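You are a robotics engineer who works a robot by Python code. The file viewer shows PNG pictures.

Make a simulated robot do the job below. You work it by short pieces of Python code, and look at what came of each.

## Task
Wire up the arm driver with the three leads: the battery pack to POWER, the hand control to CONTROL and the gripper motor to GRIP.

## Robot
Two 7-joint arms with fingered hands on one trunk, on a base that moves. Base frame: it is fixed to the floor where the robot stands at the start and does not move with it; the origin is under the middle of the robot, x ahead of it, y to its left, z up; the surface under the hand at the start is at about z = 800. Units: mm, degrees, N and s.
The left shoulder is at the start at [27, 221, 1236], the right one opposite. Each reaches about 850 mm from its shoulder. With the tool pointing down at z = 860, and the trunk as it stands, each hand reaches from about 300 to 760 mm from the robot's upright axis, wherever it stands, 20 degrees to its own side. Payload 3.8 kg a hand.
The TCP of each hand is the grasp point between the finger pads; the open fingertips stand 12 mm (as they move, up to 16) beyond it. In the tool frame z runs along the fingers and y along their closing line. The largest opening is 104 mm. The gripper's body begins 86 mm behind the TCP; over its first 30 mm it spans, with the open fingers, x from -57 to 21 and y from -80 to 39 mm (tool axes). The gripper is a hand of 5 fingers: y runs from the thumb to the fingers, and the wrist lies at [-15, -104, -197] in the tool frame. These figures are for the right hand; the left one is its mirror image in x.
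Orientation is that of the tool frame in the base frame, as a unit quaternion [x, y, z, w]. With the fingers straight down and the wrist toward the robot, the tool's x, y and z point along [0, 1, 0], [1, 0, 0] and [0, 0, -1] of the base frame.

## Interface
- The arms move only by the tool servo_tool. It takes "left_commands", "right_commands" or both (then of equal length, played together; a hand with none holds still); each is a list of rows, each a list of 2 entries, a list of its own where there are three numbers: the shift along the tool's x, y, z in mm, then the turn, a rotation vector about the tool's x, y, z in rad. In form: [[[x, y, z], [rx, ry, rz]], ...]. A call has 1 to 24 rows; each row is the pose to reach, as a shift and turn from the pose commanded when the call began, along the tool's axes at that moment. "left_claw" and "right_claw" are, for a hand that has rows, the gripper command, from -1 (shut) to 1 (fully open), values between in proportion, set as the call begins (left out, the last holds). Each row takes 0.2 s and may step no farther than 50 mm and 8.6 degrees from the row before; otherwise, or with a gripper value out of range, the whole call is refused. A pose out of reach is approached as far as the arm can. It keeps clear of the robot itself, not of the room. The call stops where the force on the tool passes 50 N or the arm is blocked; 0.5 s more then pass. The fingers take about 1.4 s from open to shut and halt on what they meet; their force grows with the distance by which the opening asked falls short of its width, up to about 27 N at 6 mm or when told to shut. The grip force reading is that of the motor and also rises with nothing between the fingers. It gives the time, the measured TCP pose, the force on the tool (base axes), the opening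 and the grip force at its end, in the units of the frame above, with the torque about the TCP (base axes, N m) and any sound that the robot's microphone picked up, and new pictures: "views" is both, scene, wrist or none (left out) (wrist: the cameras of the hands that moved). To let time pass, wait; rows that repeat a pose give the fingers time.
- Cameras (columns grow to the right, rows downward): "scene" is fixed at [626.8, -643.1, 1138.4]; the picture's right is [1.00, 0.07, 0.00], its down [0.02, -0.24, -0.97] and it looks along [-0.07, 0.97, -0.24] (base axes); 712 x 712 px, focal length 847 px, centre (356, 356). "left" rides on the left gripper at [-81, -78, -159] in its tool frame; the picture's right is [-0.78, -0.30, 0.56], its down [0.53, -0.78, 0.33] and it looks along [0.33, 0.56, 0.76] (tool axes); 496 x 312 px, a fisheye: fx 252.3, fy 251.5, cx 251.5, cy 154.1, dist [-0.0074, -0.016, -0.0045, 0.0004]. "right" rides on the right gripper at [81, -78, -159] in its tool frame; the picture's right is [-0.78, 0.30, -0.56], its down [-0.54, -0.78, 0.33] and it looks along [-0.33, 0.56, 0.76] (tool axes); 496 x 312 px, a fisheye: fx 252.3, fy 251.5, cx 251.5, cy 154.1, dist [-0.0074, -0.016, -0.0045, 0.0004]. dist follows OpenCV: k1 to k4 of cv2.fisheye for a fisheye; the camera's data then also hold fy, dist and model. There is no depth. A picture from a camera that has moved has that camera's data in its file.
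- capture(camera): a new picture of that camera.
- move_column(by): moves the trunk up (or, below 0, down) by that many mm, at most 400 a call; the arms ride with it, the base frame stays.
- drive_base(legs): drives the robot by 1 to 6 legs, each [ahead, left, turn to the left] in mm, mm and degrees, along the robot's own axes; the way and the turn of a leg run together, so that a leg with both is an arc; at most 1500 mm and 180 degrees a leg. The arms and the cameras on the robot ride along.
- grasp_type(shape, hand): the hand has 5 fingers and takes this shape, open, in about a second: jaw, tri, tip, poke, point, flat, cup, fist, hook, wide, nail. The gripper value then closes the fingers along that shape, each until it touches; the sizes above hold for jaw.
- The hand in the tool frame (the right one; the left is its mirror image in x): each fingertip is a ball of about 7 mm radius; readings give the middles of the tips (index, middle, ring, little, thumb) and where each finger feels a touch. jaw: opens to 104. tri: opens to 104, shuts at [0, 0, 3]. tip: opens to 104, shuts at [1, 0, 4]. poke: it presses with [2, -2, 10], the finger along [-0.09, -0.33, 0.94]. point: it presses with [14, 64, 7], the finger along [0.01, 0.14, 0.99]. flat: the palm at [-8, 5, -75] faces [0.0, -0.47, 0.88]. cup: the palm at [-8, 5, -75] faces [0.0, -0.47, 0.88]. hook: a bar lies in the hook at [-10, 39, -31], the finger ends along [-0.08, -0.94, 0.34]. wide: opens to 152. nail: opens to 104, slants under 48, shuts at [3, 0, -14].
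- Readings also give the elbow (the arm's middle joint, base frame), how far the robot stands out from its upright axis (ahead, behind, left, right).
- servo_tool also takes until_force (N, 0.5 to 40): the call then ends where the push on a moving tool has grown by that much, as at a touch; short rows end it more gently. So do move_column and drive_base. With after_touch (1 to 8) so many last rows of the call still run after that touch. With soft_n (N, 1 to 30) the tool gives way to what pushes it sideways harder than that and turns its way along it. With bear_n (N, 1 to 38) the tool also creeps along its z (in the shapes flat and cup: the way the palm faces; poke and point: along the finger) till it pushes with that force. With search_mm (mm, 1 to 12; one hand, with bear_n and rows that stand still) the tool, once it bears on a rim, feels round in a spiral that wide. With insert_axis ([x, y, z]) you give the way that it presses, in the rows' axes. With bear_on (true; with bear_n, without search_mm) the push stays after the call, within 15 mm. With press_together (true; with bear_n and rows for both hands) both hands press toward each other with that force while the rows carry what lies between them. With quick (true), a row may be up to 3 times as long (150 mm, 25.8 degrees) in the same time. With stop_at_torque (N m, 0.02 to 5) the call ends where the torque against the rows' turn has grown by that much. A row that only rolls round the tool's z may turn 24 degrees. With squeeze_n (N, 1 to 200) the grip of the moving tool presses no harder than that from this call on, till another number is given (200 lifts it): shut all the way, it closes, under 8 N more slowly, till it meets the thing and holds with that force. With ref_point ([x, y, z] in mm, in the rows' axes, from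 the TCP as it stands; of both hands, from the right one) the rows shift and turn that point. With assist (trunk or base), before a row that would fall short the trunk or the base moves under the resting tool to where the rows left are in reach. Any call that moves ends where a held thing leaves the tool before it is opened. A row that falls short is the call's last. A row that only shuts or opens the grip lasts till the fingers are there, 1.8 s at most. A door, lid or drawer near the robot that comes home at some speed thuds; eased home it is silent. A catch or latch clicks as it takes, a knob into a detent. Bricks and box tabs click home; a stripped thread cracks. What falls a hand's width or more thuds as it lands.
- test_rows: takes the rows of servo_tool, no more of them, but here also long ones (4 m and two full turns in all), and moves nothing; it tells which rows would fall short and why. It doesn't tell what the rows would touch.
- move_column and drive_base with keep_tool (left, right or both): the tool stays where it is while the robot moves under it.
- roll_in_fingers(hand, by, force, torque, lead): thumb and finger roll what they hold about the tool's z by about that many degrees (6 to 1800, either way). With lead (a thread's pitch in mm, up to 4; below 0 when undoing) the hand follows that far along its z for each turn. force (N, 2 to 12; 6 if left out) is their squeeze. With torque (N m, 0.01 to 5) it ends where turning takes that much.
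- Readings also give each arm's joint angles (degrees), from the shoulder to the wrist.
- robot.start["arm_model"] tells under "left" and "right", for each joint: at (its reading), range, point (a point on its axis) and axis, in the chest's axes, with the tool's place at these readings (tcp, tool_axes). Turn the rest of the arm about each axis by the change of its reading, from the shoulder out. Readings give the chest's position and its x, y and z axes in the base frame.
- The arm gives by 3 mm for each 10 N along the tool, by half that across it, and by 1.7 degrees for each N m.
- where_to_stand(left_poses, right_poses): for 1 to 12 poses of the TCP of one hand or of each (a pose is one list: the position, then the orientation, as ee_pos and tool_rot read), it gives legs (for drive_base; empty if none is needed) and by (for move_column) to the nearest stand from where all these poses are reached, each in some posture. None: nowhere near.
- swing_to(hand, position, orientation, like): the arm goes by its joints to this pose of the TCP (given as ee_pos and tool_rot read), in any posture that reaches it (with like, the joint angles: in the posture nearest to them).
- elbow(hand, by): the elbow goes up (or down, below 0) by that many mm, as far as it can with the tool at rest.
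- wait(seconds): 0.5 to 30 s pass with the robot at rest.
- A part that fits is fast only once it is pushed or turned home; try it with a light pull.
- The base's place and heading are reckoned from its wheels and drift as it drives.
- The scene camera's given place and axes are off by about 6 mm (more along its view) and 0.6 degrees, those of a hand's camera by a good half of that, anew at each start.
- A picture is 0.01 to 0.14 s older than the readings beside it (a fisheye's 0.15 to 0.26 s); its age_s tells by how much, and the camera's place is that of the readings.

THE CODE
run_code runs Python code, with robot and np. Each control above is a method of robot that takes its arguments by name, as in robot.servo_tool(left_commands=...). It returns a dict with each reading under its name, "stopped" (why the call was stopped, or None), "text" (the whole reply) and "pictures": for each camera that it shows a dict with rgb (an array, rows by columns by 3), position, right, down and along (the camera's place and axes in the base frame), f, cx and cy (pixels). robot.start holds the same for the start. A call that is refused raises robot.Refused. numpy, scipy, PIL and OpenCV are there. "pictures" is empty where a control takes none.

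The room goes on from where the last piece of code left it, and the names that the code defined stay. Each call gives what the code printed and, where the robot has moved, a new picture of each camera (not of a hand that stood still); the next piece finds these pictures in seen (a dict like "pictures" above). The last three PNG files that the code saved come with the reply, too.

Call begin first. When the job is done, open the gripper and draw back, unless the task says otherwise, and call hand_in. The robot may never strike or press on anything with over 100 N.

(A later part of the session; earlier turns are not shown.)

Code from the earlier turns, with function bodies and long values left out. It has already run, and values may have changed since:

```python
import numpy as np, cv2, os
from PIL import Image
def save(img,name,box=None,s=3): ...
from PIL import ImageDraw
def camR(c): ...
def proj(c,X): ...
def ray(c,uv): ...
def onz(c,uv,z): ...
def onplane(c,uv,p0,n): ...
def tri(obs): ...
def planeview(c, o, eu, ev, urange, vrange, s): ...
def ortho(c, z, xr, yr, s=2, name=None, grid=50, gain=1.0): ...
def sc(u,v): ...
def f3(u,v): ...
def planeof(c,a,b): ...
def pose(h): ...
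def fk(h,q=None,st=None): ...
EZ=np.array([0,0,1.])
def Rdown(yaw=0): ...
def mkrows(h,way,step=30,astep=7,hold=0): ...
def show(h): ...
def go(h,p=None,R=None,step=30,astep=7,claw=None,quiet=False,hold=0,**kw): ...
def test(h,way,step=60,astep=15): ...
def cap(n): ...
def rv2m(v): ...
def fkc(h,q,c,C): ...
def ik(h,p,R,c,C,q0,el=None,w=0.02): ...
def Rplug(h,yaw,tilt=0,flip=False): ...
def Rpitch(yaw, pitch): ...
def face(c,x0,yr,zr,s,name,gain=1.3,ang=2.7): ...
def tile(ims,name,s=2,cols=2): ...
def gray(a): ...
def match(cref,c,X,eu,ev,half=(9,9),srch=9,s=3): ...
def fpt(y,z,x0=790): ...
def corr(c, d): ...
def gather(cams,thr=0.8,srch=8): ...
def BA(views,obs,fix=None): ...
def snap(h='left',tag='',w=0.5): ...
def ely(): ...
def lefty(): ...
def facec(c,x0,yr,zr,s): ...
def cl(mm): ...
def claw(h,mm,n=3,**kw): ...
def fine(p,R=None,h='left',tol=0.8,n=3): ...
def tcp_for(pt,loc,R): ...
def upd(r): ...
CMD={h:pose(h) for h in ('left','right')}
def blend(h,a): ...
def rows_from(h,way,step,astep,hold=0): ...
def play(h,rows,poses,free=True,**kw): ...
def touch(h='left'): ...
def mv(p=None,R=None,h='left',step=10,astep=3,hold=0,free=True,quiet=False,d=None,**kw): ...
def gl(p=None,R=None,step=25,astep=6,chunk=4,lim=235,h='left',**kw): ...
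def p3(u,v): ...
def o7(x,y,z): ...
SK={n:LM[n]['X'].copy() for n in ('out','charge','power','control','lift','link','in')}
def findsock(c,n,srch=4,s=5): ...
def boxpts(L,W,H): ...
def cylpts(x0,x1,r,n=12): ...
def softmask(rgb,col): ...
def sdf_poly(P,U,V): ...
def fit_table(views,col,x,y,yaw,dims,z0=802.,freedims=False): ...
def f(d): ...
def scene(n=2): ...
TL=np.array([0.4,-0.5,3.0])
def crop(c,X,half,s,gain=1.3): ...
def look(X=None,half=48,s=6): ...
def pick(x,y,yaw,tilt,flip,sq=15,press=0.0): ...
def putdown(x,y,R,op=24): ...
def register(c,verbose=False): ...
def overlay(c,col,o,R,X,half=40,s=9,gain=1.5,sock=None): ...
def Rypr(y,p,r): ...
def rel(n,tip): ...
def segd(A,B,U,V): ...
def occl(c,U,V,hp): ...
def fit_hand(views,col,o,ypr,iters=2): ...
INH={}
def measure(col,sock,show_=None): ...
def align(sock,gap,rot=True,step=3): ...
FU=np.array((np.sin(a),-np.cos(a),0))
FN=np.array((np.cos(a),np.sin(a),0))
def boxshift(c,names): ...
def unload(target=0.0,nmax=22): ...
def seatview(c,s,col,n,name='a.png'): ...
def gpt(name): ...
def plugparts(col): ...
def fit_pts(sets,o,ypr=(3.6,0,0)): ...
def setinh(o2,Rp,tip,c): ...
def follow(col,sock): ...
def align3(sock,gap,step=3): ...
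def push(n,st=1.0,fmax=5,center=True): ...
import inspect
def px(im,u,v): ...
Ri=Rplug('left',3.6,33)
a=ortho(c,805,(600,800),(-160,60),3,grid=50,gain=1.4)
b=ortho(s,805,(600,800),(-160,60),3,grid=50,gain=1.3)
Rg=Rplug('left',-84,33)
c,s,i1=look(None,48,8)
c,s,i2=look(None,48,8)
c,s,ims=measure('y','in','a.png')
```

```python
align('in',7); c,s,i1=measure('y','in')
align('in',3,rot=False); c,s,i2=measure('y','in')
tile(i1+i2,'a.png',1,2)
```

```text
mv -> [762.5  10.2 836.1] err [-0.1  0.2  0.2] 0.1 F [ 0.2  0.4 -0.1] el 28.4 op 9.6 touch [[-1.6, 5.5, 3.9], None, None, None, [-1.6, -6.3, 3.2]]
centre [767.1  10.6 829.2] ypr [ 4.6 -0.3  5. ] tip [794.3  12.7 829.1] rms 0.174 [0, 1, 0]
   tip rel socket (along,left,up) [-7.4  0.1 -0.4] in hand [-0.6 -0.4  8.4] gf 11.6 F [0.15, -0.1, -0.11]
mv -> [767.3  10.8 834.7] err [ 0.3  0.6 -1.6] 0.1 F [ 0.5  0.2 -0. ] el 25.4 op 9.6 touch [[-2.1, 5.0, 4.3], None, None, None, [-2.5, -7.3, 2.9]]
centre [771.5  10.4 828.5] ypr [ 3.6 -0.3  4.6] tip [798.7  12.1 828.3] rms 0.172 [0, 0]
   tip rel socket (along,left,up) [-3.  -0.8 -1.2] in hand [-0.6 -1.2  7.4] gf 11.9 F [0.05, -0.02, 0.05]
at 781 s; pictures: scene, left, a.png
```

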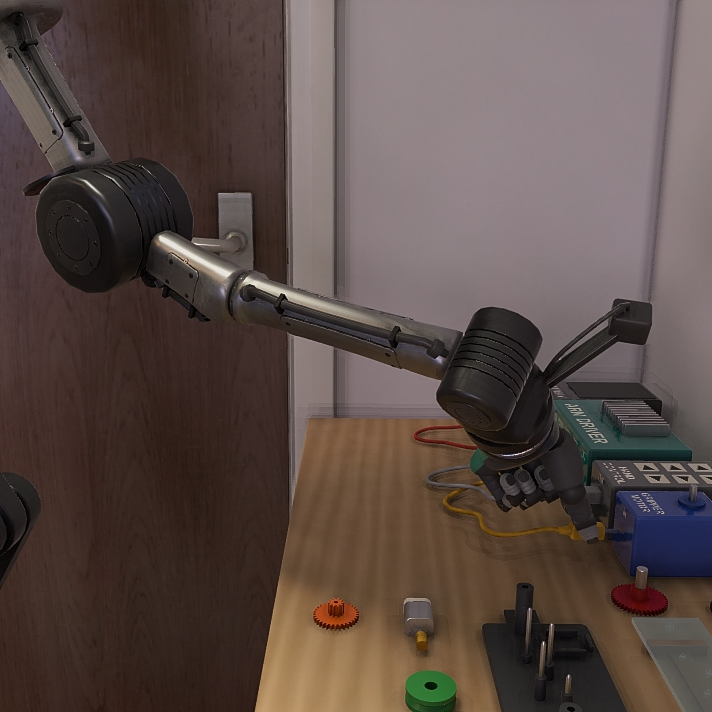

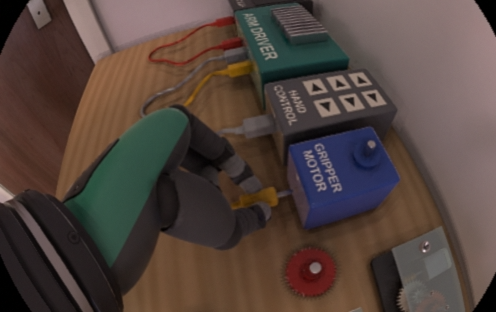

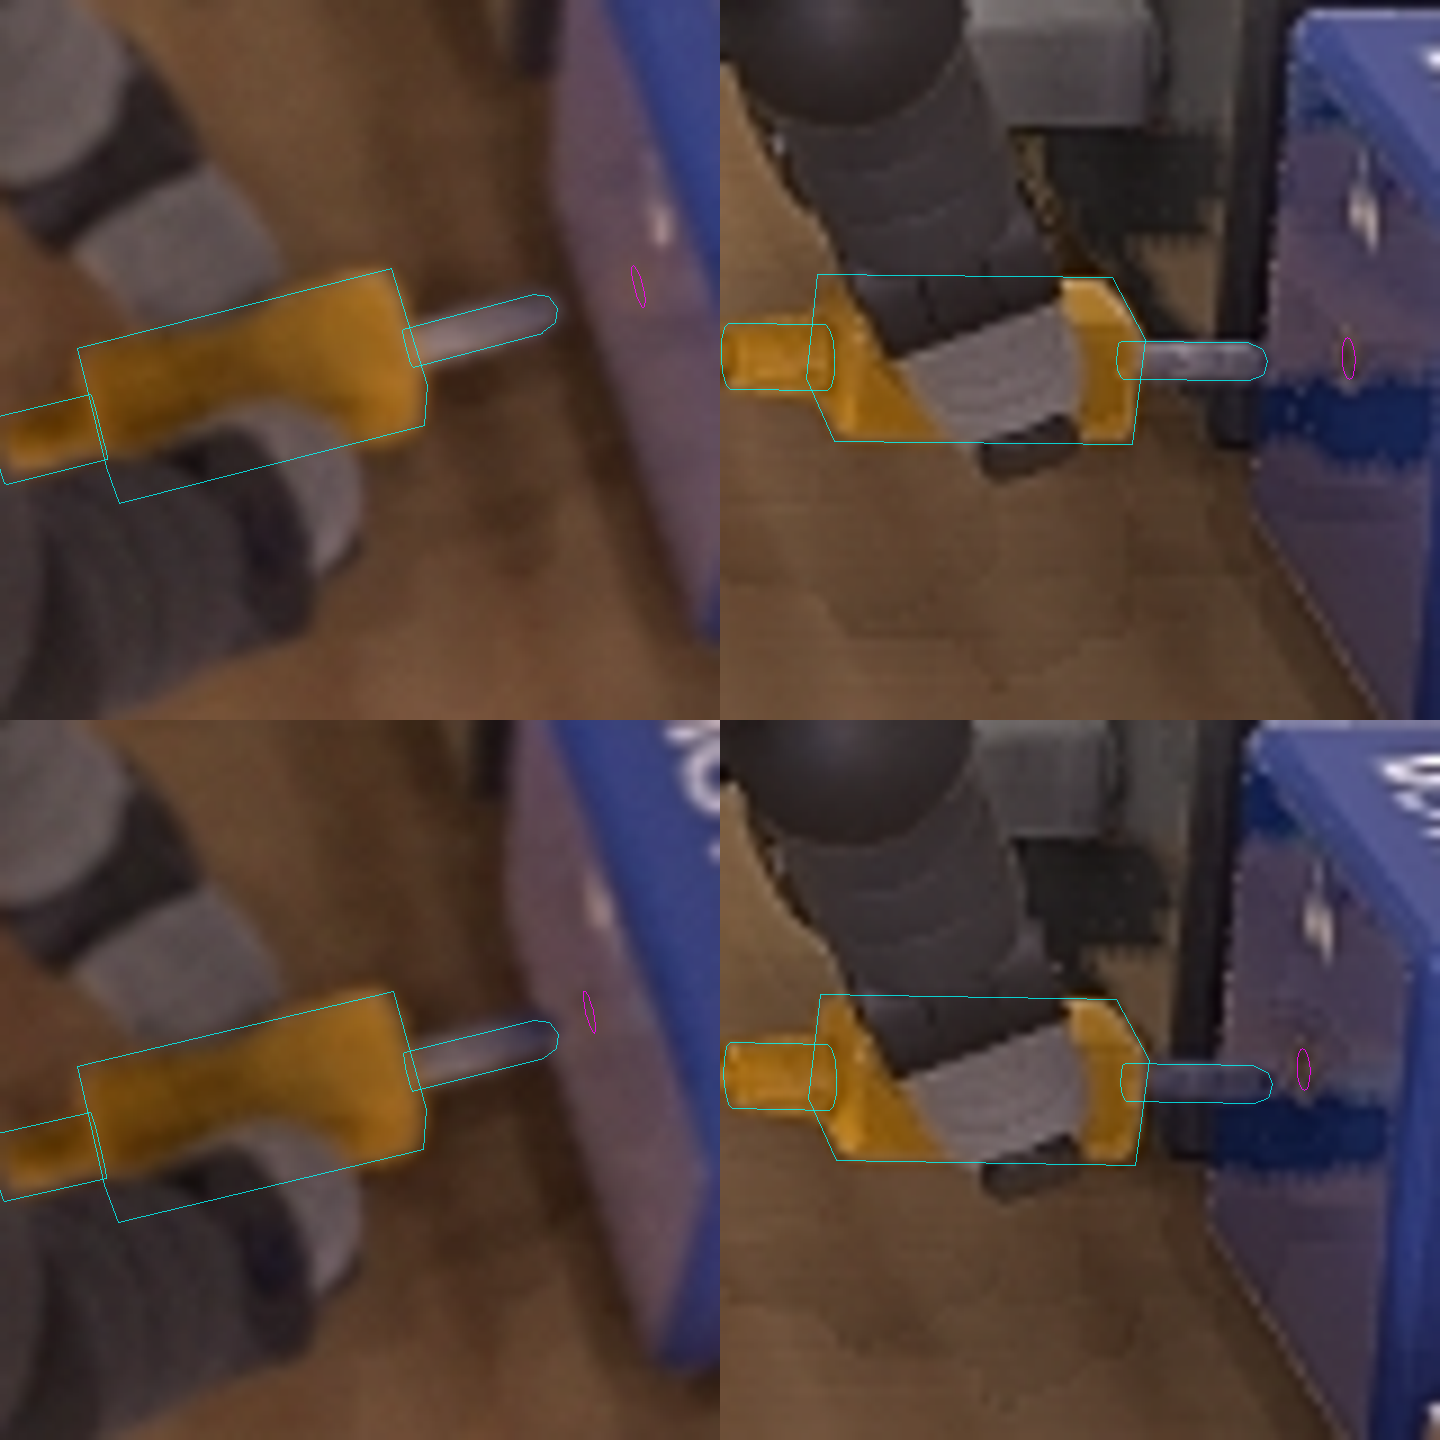

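```python
mv(d=-FU*0.5+EZ*0.7+FN*0.5,step=0.5,hold=2,free=False); c,s,i1=measure('y','in')
e=rel('in',INH['tip'])
if np.hypot(e[1],e[2])>0.7:
    mv(d=FU*e[1]*0.6-EZ*e[2]*0.6,step=0.5,hold=2,free=False); c,s,i1=measure('y','in')
push(9,1.0,4.5)
c,s,ims=look(SK['in']-FN*12,45,8); tile(i1+ims,'a.png',1,2)
```

```text
mv -> [768.1  10.7 836.1] err [ 0.6 -0.  -0.9] 0.1 F [-0.1  0.3 -0.4] el 24.3 op 9.6 touch [[-1.5, 5.4, 3.7], None, None, None, [-2.1, -7.1, 3.2]]
centre [771.9  11.4 829.9] ypr [ 3.9 -0.7  4.1] tip [799.1  13.2 829.5] rms 0.194 [0, 0]
   tip rel socket (along,left,up) [-2.6  0.3  0. ] in hand [-0.3  0.1  7.3] gf 11.3 F [0.04, 0.36, -0.22]
 +1.0 pos [768.2  11.  836.5] F(along,left,up) [-0.1 -0.1 -0.1] gf 11.4 [[-1.7, 5.7, 3.7], None, None, None, [-3.3, -6.1, 3.2]]
 +2.0 pos [770.2  11.2 836.8] F(along,left,up) [-1.1  0.1  0.1] gf 11.6 [[-2.1, 5.7, 4.2], None, None, None, [-2.2, -6.1, 3.2]]
 +3.0 pos [769.9  10.8 838.4] F(along,left,up) [-1.4  0.3 -0.2] gf 11.9 [[-1.4, 5.9, 4.8], None, None, None, [-2.2, -5.7, 2.5]]
 +4.0 pos [771.9  11.8 838.3] F(along,left,up) [-2.5 -0.   0.4] gf 26.3 [[-1.1, 6.1, 3.2], None, None, None, [-1.9, -5.8, 2.6]]
 +5.0 pos [772.1  11.5 838.4] F(along,left,up) [-4.7 -0.   0.2] gf 25.5 [[-0.7, 6.6, 2.9], None, None, None, [-0.2, -5.7, 3.6]]
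at 789 s; pictures: scene, left, a.png
```

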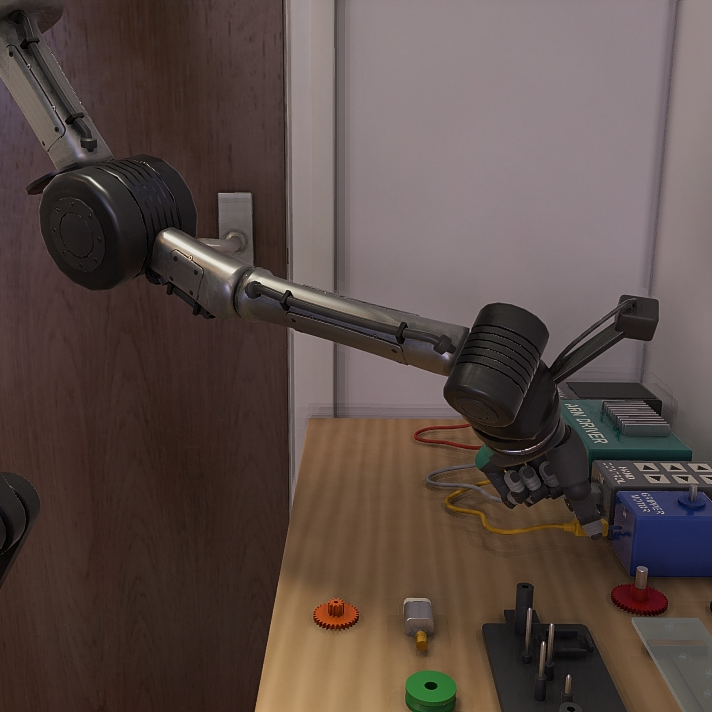

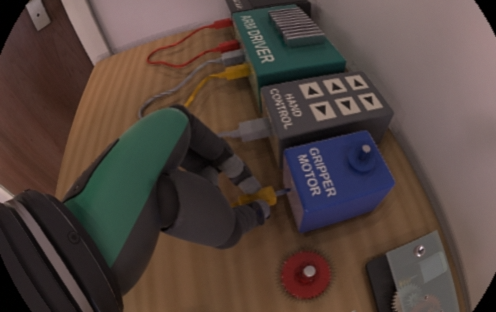

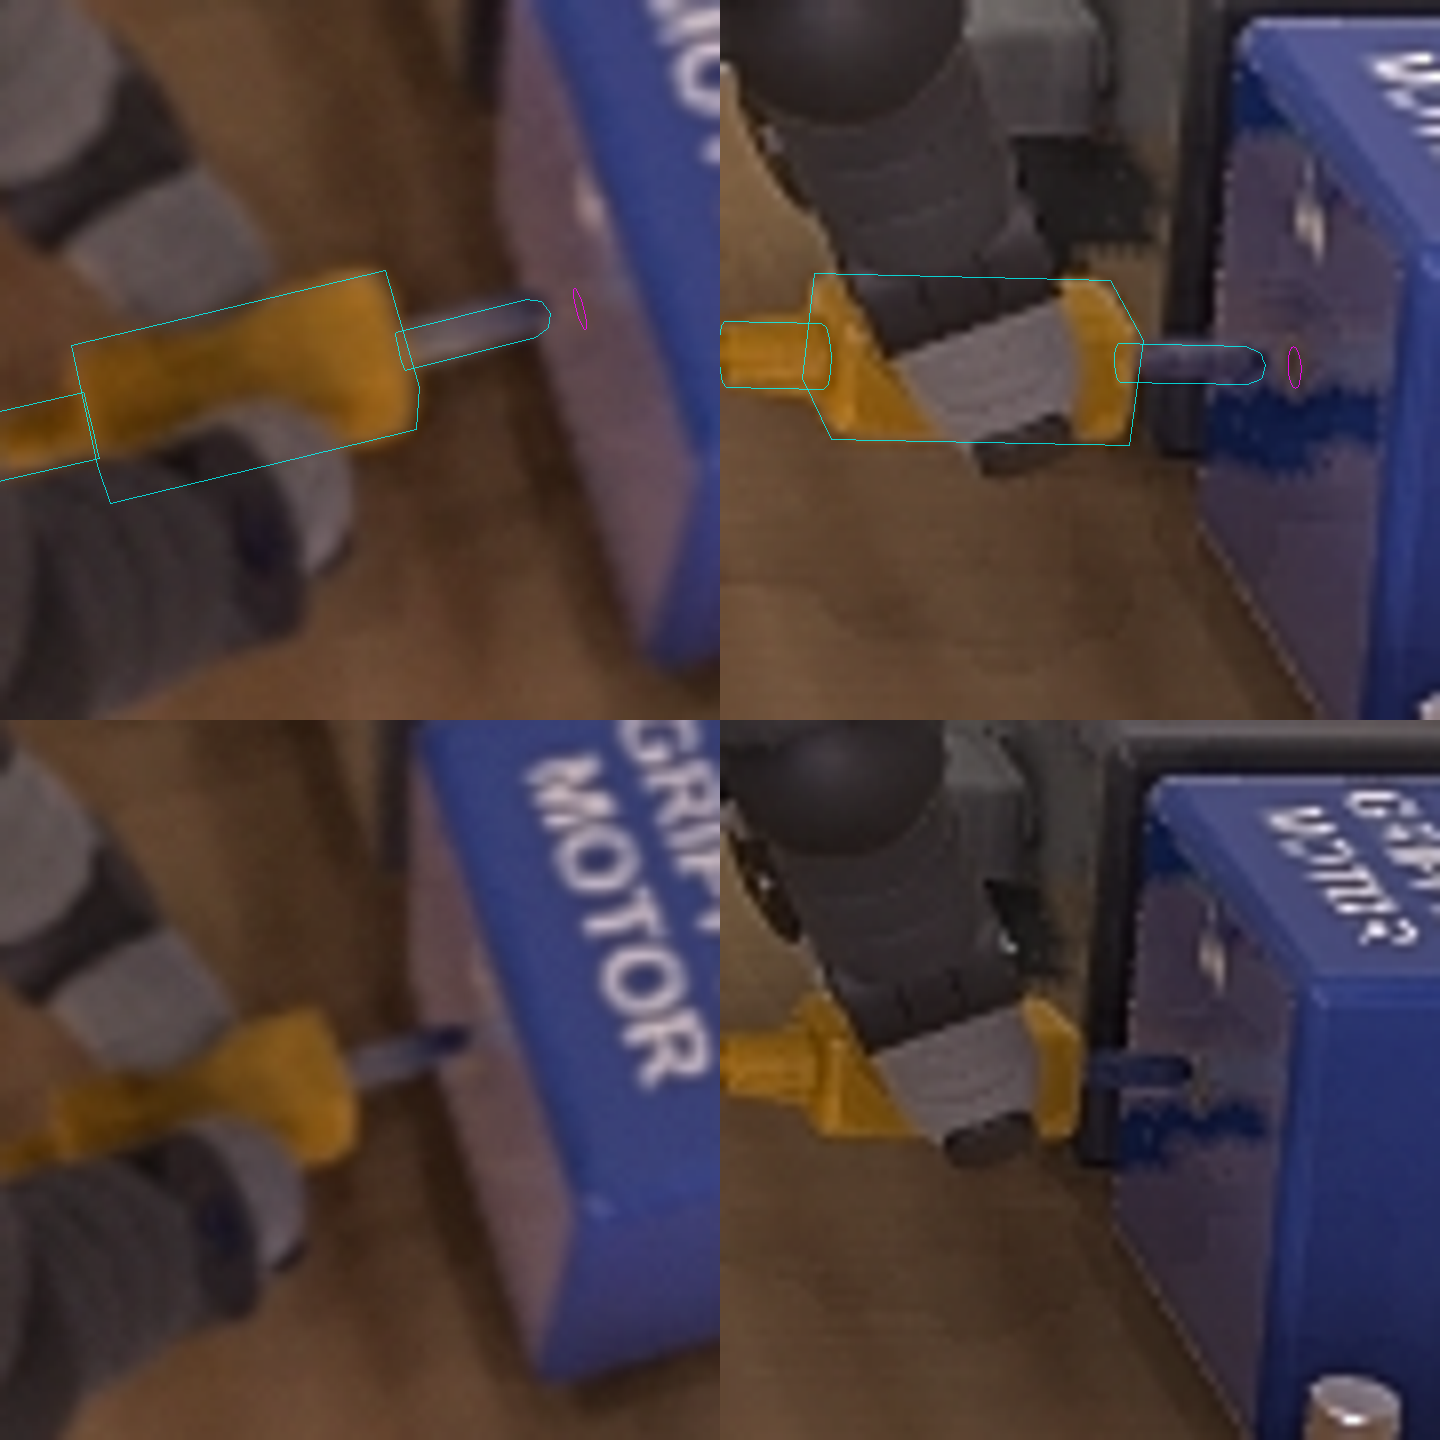

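```python
mv(d=-FN*4.5,step=1,hold=2,free=False)
c,s,i0=measure('y','in')
for k in range(3):
    e=rel('in',INH['tip'])
    if np.hypot(e[1],e[2])<0.55: break
    mv(d=FU*e[1]*0.75-EZ*e[2]*0.75,step=0.5,hold=2,free=False); c,s,i1=measure('y','in')
tile(i0+i1,'a.png',1,2)
```

```text
mv -> [768.6  10.9 837.7] err [0.6 0.1 0.7] 0.1 F [-0.  -0.3 -0.5] el 23.9 op 9.8 touch [[-1.9, 4.7, 2.8], None, None, None, [-0.6, -7.1, 2.4]]
centre [773.5  10.8 830.5] ypr [ 1.9 -1.   3.9] tip [800.7  11.7 830. ] rms 0.169 [0, 0]
   tip rel socket (along,left,up) [-1.1 -1.4  0.5] in hand [-0.7 -1.   8.6] gf 11.6 F [0.18, 0.25, 0.26]
mv -> [767.5  11.7 837.2] err [-0.4 -0.1  0.6] 0.1 F [ 0.3 -0.1 -0.1] el 22.2 op 6.9 touch [[-1.3, 5.2, 3.9], None, None, None, [-2.6, -6.9, 2.7]]
centre [773.   10.6 831.1] ypr [13.8 -1.1 -1.7] tip [799.4  17.1 830.5] rms 0.21 [0, 0]
   tip rel socket (along,left,up) [-2.   4.1  1. ] in hand [-1.5 -2.   7.9] gf 11.8 F [-0.07, -0.51, -0.01]
mv -> [768.8   9.1 837.3] err [0.7 0.4 1.4] 0.1 F [ 0.1  0.1 -0.2] el 22.5 op 8.2 touch [[-0.6, 4.5, 4.1], None, None, None, [-1.9, -7.2, 2.6]]
centre [773.5   8.5 829.8] ypr [11.5 -2.5 -4.2] tip [800.2  14.  828.6] rms 0.234 [0, 0]
   tip rel socket (along,left,up) [-1.5  0.9 -0.9] in hand [-0.2 -1.3  8.7] gf 11.8 F [0.3, -0.11, -0.05]
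mv -> [768.9   9.  837.3] err [0.7 1.  0.7] 0.1 F [ 0.   0.1 -0.5] el 22.5 op 8.1 touch [[-1.1, 5.0, 4.0], None, None, None, [-0.6, -7.2, 3.2]]
centre [773.4   9.1 829. ] ypr [ 6.1 -2.3 -4.4] tip [800.5  12.  827.9] rms 0.227 [0, 0]
   tip rel socket (along,left,up) [-1.3 -1.  -1.7] in hand [ 0.3 -0.7  9.4] gf 11.4 F [-0.25, 0.3, -0.05]
at 797 s; pictures: scene, a.png
```

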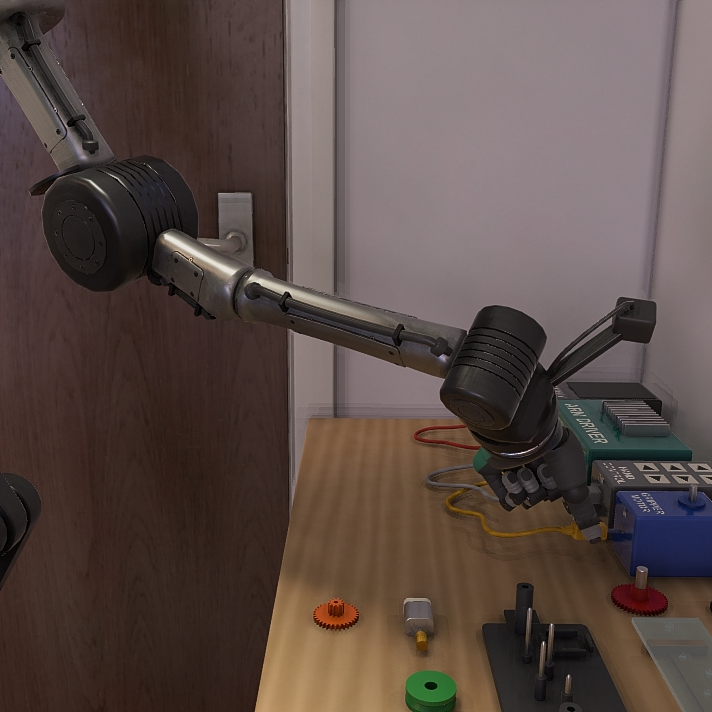

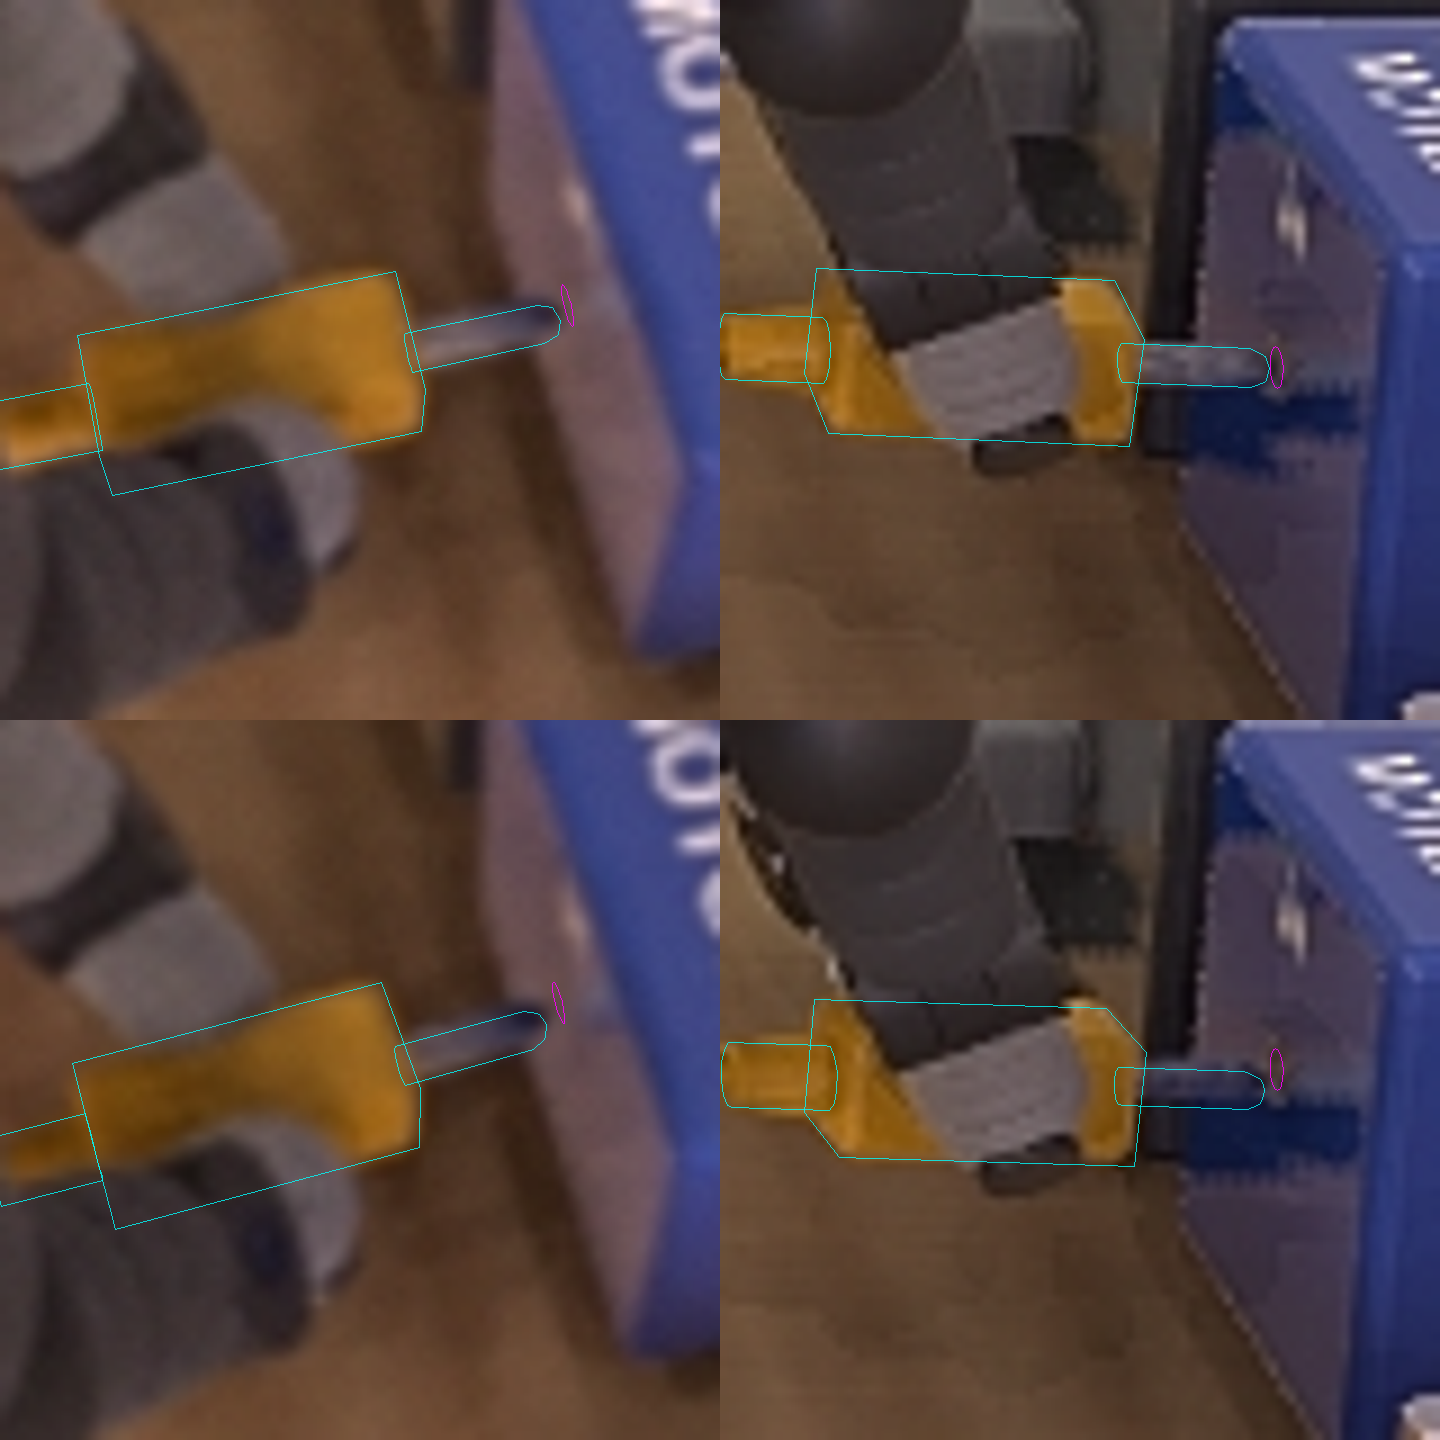

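```python
mv(d=-FN*9+EZ*0.0,step=2,hold=2,free=False)
INH.update(o=np.array([-0.6,-0.5,7.8]),R=pose('left')[1].inv()*Rypr(3.9,-0.5,4))
c,s,i1=measure('y','in')
s=scene(8)
im=crop(s,SK['in'],14,26,gain=2.2); d=ImageDraw.Draw(im); u,v=proj(s,SK['in']); o=im.info['o']; U,V=(u+0.5-o[0])*o[2],(v+0.5-o[1])*o[2]
d.line([(U-60,V),(U-30,V)],fill='cyan'); d.line([(U+60,V),(U+30,V)],fill='cyan'); d.line([(U,V-110),(U,V-80)],fill='cyan'); d.line([(U,V+110),(U,V+80)],fill='cyan')
tile(i1+[im],'a.png',1,3)
```

```text
mv -> [758.3   6.6 836.3] err [-0.9 -0.9 -0.3] 0.1 F [-0.3  0.3 -0.1] el 30.5 op 8.1 touch [[-1.3, 4.9, 3.9], None, None, None, [-0.8, -7.1, 3.5]]
centre [763.5   7.8 829.9] ypr [ 5.7 -0.2  4. ] tip [790.6  10.5 829.8] rms 0.244 [0, 1, 0, 1]
   tip rel socket (along,left,up) [-11.3  -1.9   0.2] in hand [-1.4  0.4  8.2] gf 11.9 F [0.11, 0.22, -0.3]
at 799 s; pictures: scene, left
```

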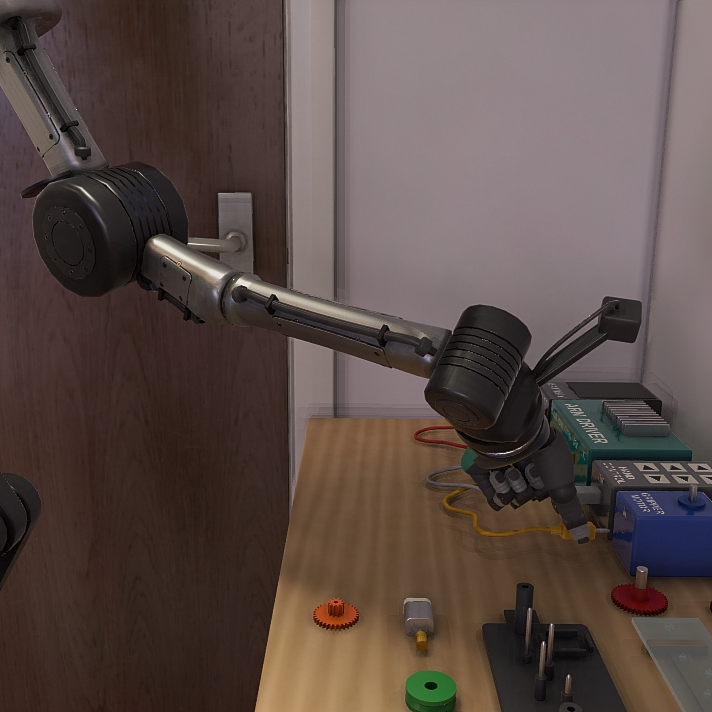

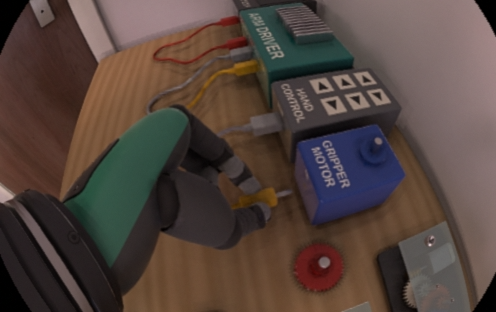

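```python
import os; print(os.getcwd(), os.path.getsize('a.png'), Image.open('a.png').size)
im.save('b.png'); tile(i1,'c.png',1,2)
```

```text
/workdir/runs/start0 578486 (2184, 728)
at 799 s; pictures: b.png, c.png
```

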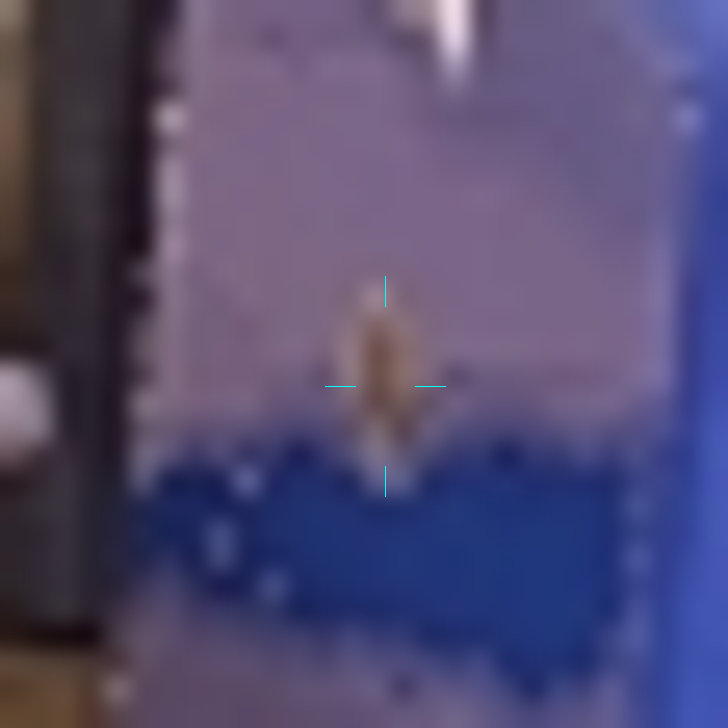

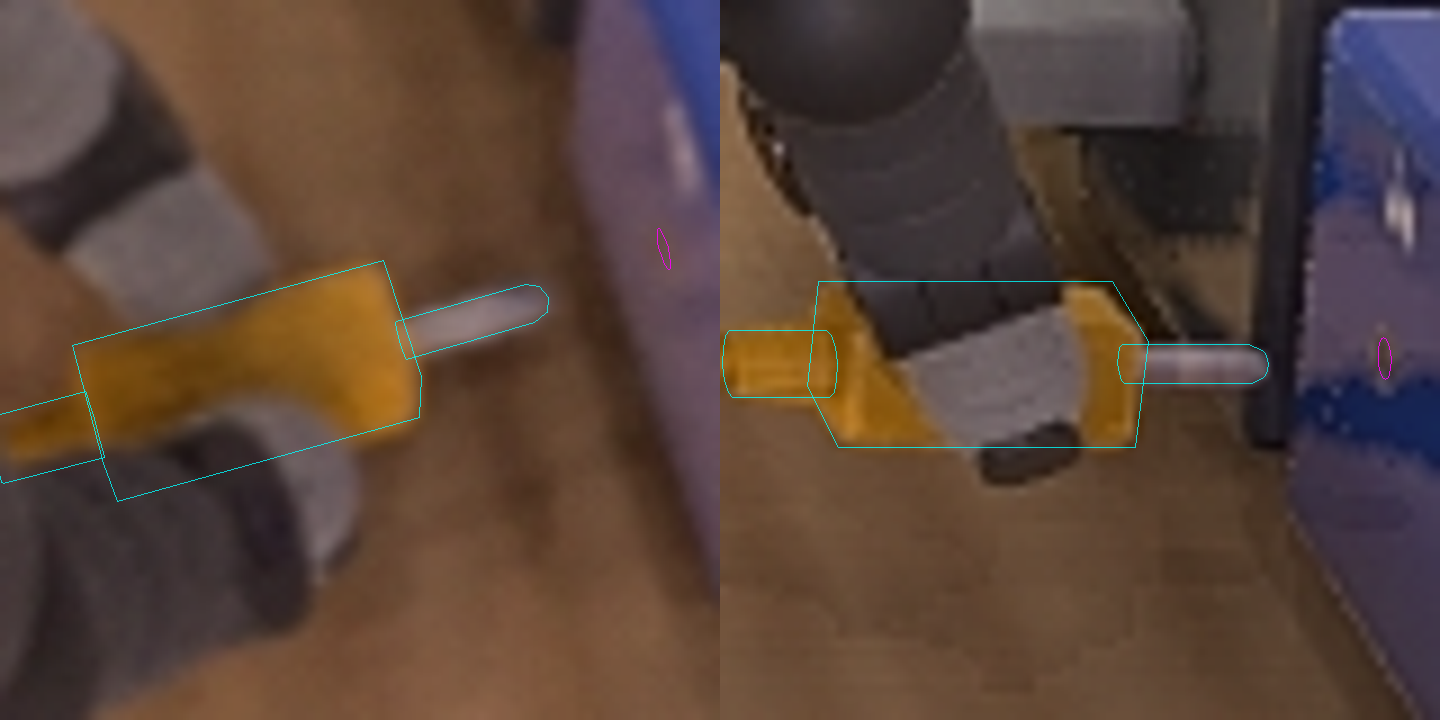

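```python
src=inspect.getsource(fit_hand).replace('def fit_hand','def fit_hand_fix').replace('[0.03,0.03,0.2]','[5,5,5]').replace("loss='soft_l1',f_scale=0.3","loss='linear'")
exec(src)
RFIX=CMD['left'][1].inv()*Rypr(4.4,-0.4,4.3)
def measure2(col,sock):
    c=register(snap()); s=scene(3); p,R=pose('left')
    o=p+R.apply(INH['o']); ypr=(CMD['left'][1]*RFIX).as_euler('ZYX',degrees=True)*[1,-1,1]
    o2,Rp,tip=fit_hand_fix([c,s],col,o,ypr)
    INH['o']=R.inv().apply(o2-p); INH['tip']=tip; INH['Rp']=Rp
    print('   tip rel',rel(sock,tip),'in hand',INH['o'],'cmd-centre',o2-CMD['left'][0])
    return c,s,[overlay(k,col,o2,Rp,o2+[10,0,0],sock=sock) for k in (c,s)]
c,s,i0=measure2('y','in')
align('in',5,rot=False); c,s,i0=measure2('y','in')
e=rel('in',INH['tip']); mv(d=FN*(-e[0]-2)+FU*e[1]*0.6-EZ*e[2]*0.6,step=1,hold=2,free=False); c,s,i1=measure2('y','in')
tile(i0+i1,'a.png',1,2)
```

```text
centre [763.6   8.  829.7] ypr [ 4.5 -0.3  4.3] tip [790.7  10.2 829.6] rms 0.241 [0, 1, 0, 1]
   tip rel [-11.1  -2.3   0. ] in hand [-1.4  0.7  8.4] cmd-centre [ 4.4  0.6 -6.8]
mv -> [765.1   9.6 836. ] err [-0.1 -0.5 -0.5] 0.1 F [-0.1  0.1 -0.2] el 27.2 op 8.1 touch [[-0.4, 4.7, 4.4], None, None, None, [-0.7, -6.9, 3.3]]
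centre [769.6  10.9 828.9] ypr [ 4.5 -0.4  4.3] tip [796.8  13.  828.8] rms 0.25 [0, 1, 0]
   tip rel [-4.9  0.2 -0.8] in hand [-0.9  0.6  8.4] cmd-centre [ 4.5  0.8 -7.6]
mv -> [768.4  10.7 836.2] err [ 0.3  0.5 -0.8] 0.1 F [-0.1 -0.1 -0.4] el 28.5 op 8.1 touch [[-0.9, 5.7, 3.6], None, None, None, [-1.1, -5.9, 3.2]]
centre [772.1  11.2 829.3] ypr [ 4.4 -0.4  4.3] tip [799.3  13.3 829.1] rms 0.261 [0, 0]
   tip rel [-2.4  0.3 -0.4] in hand [0.4 0.2 8. ] cmd-centre [ 4.1  1.  -7.7]
at 803 s; pictures: scene, left, a.png
```

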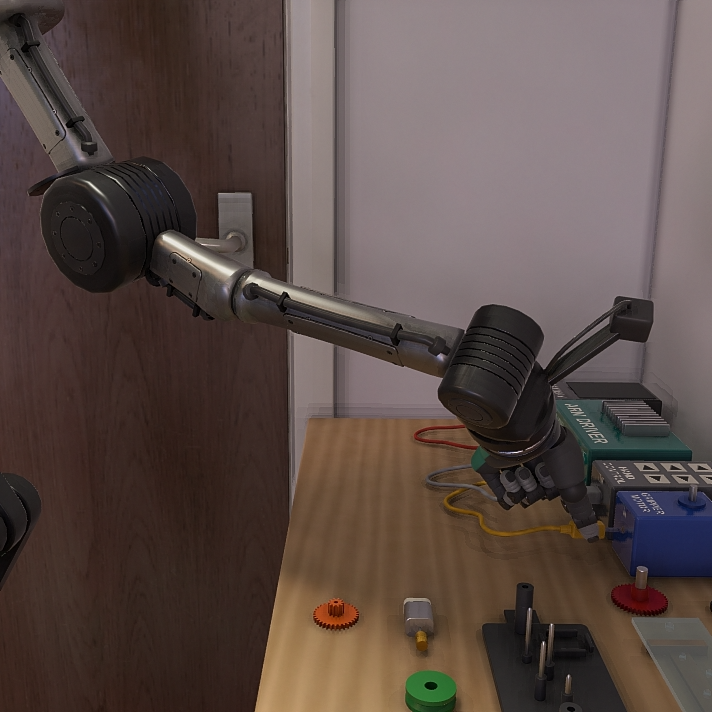

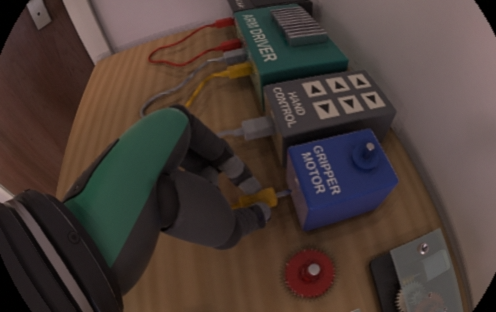

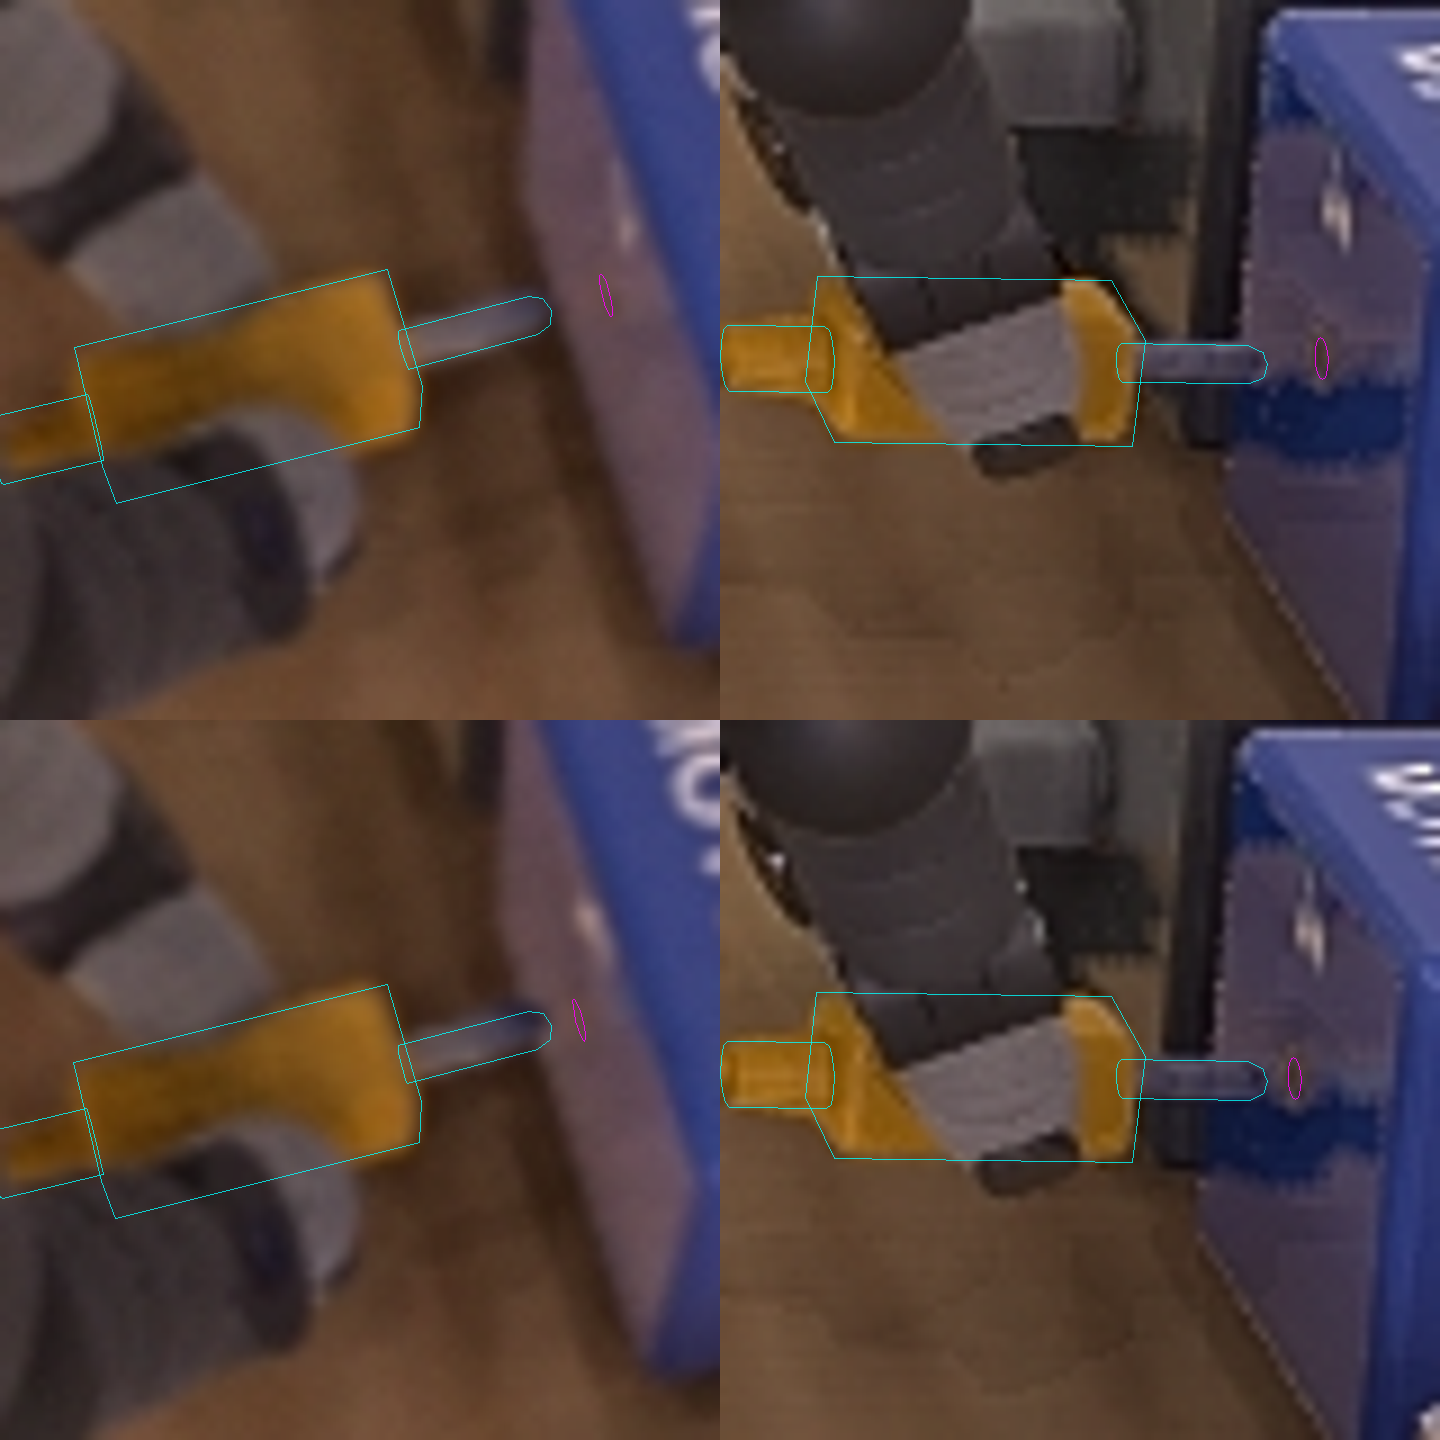

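```python
mv(d=FN*1.2+FU*0.3,step=0.6,hold=3,free=False); c,s,i0=measure2('y','in')
e=rel('in',INH['tip'])
mv(d=FN*0.8+FU*e[1]*0.5-EZ*(e[2]+0.2)*0.5,step=0.6,hold=3,free=False)
push(6,1.0,3.5)
c,s,ims=look(SK['in']-FN*12,45,8); tile(i0+ims,'a.png',1,2)
```

```text
mv -> [769.3  10.3 837.3] err [0.  0.4 0.3] 0.1 F [-0.2  0.3 -0.1] el 26.0 op 8.1 touch [[-0.9, 4.7, 4.5], None, None, None, [-0.2, -6.9, 3.5]]
centre [773.4  11.1 829.6] ypr [ 4.4 -0.4  4.3] tip [800.5  13.1 829.4] rms 0.252 [0, 0]
   tip rel [-1.2  0.1 -0.1] in hand [0.2 0.1 8.7] cmd-centre [ 4.1  1.1 -7.4]
mv -> [769.6  10.5 836.1] err [-0.5  0.6 -0.8] 0.1 F [-0.1 -0.3 -0.1] el 25.1 op 8.1 touch [[-0.8, 5.0, 3.7], None, None, None, [-1.4, -7.2, 3.0]]
 +1.0 pos [771.2  10.  835.7] F(along,left,up) [ 0.1 -0.1 -0.3] gf 11.7 [[-1.6, 4.8, 4.0], None, None, None, [-0.6, -7.5, 3.1]]
 +2.0 pos [772.7  11.8 836.5] F(along,left,up) [ 0.   0.3 -0.5] gf 11.9 [[-0.8, 4.9, 4.7], None, None, None, [-0.8, -6.4, 3.0]]
 +3.0 pos [774.2  10.  836.5] F(along,left,up) [-0.9  0.1 -0.4] gf 11.9 [[-1.0, 4.9, 3.5], None, None, None, [-1.0, -6.7, 3.0]]
 +4.0 pos [773.9  10.8 836.5] F(along,left,up) [-1.8 -0.   0.1] gf 11.6 [[-1.0, 5.2, 4.3], None, None, None, [0.4, -7.4, 3.1]]
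 +5.0 pos [774.3  10.8 836.4] F(along,left,up) [-2.3  0.3  0.1] gf 25.7 [[-0.9, 5.3, 3.4], None, None, None, [-0.9, -6.8, 2.4]]
 +6.0 pos [774.   10.  837.7] F(along,left,up) [-2.3  0.4 -0.3] gf 25.6 [[-1.0, 4.7, 3.2], None, None, None, [-1.0, -7.4, 2.9]]
at 814 s; pictures: scene, left, a.png
```

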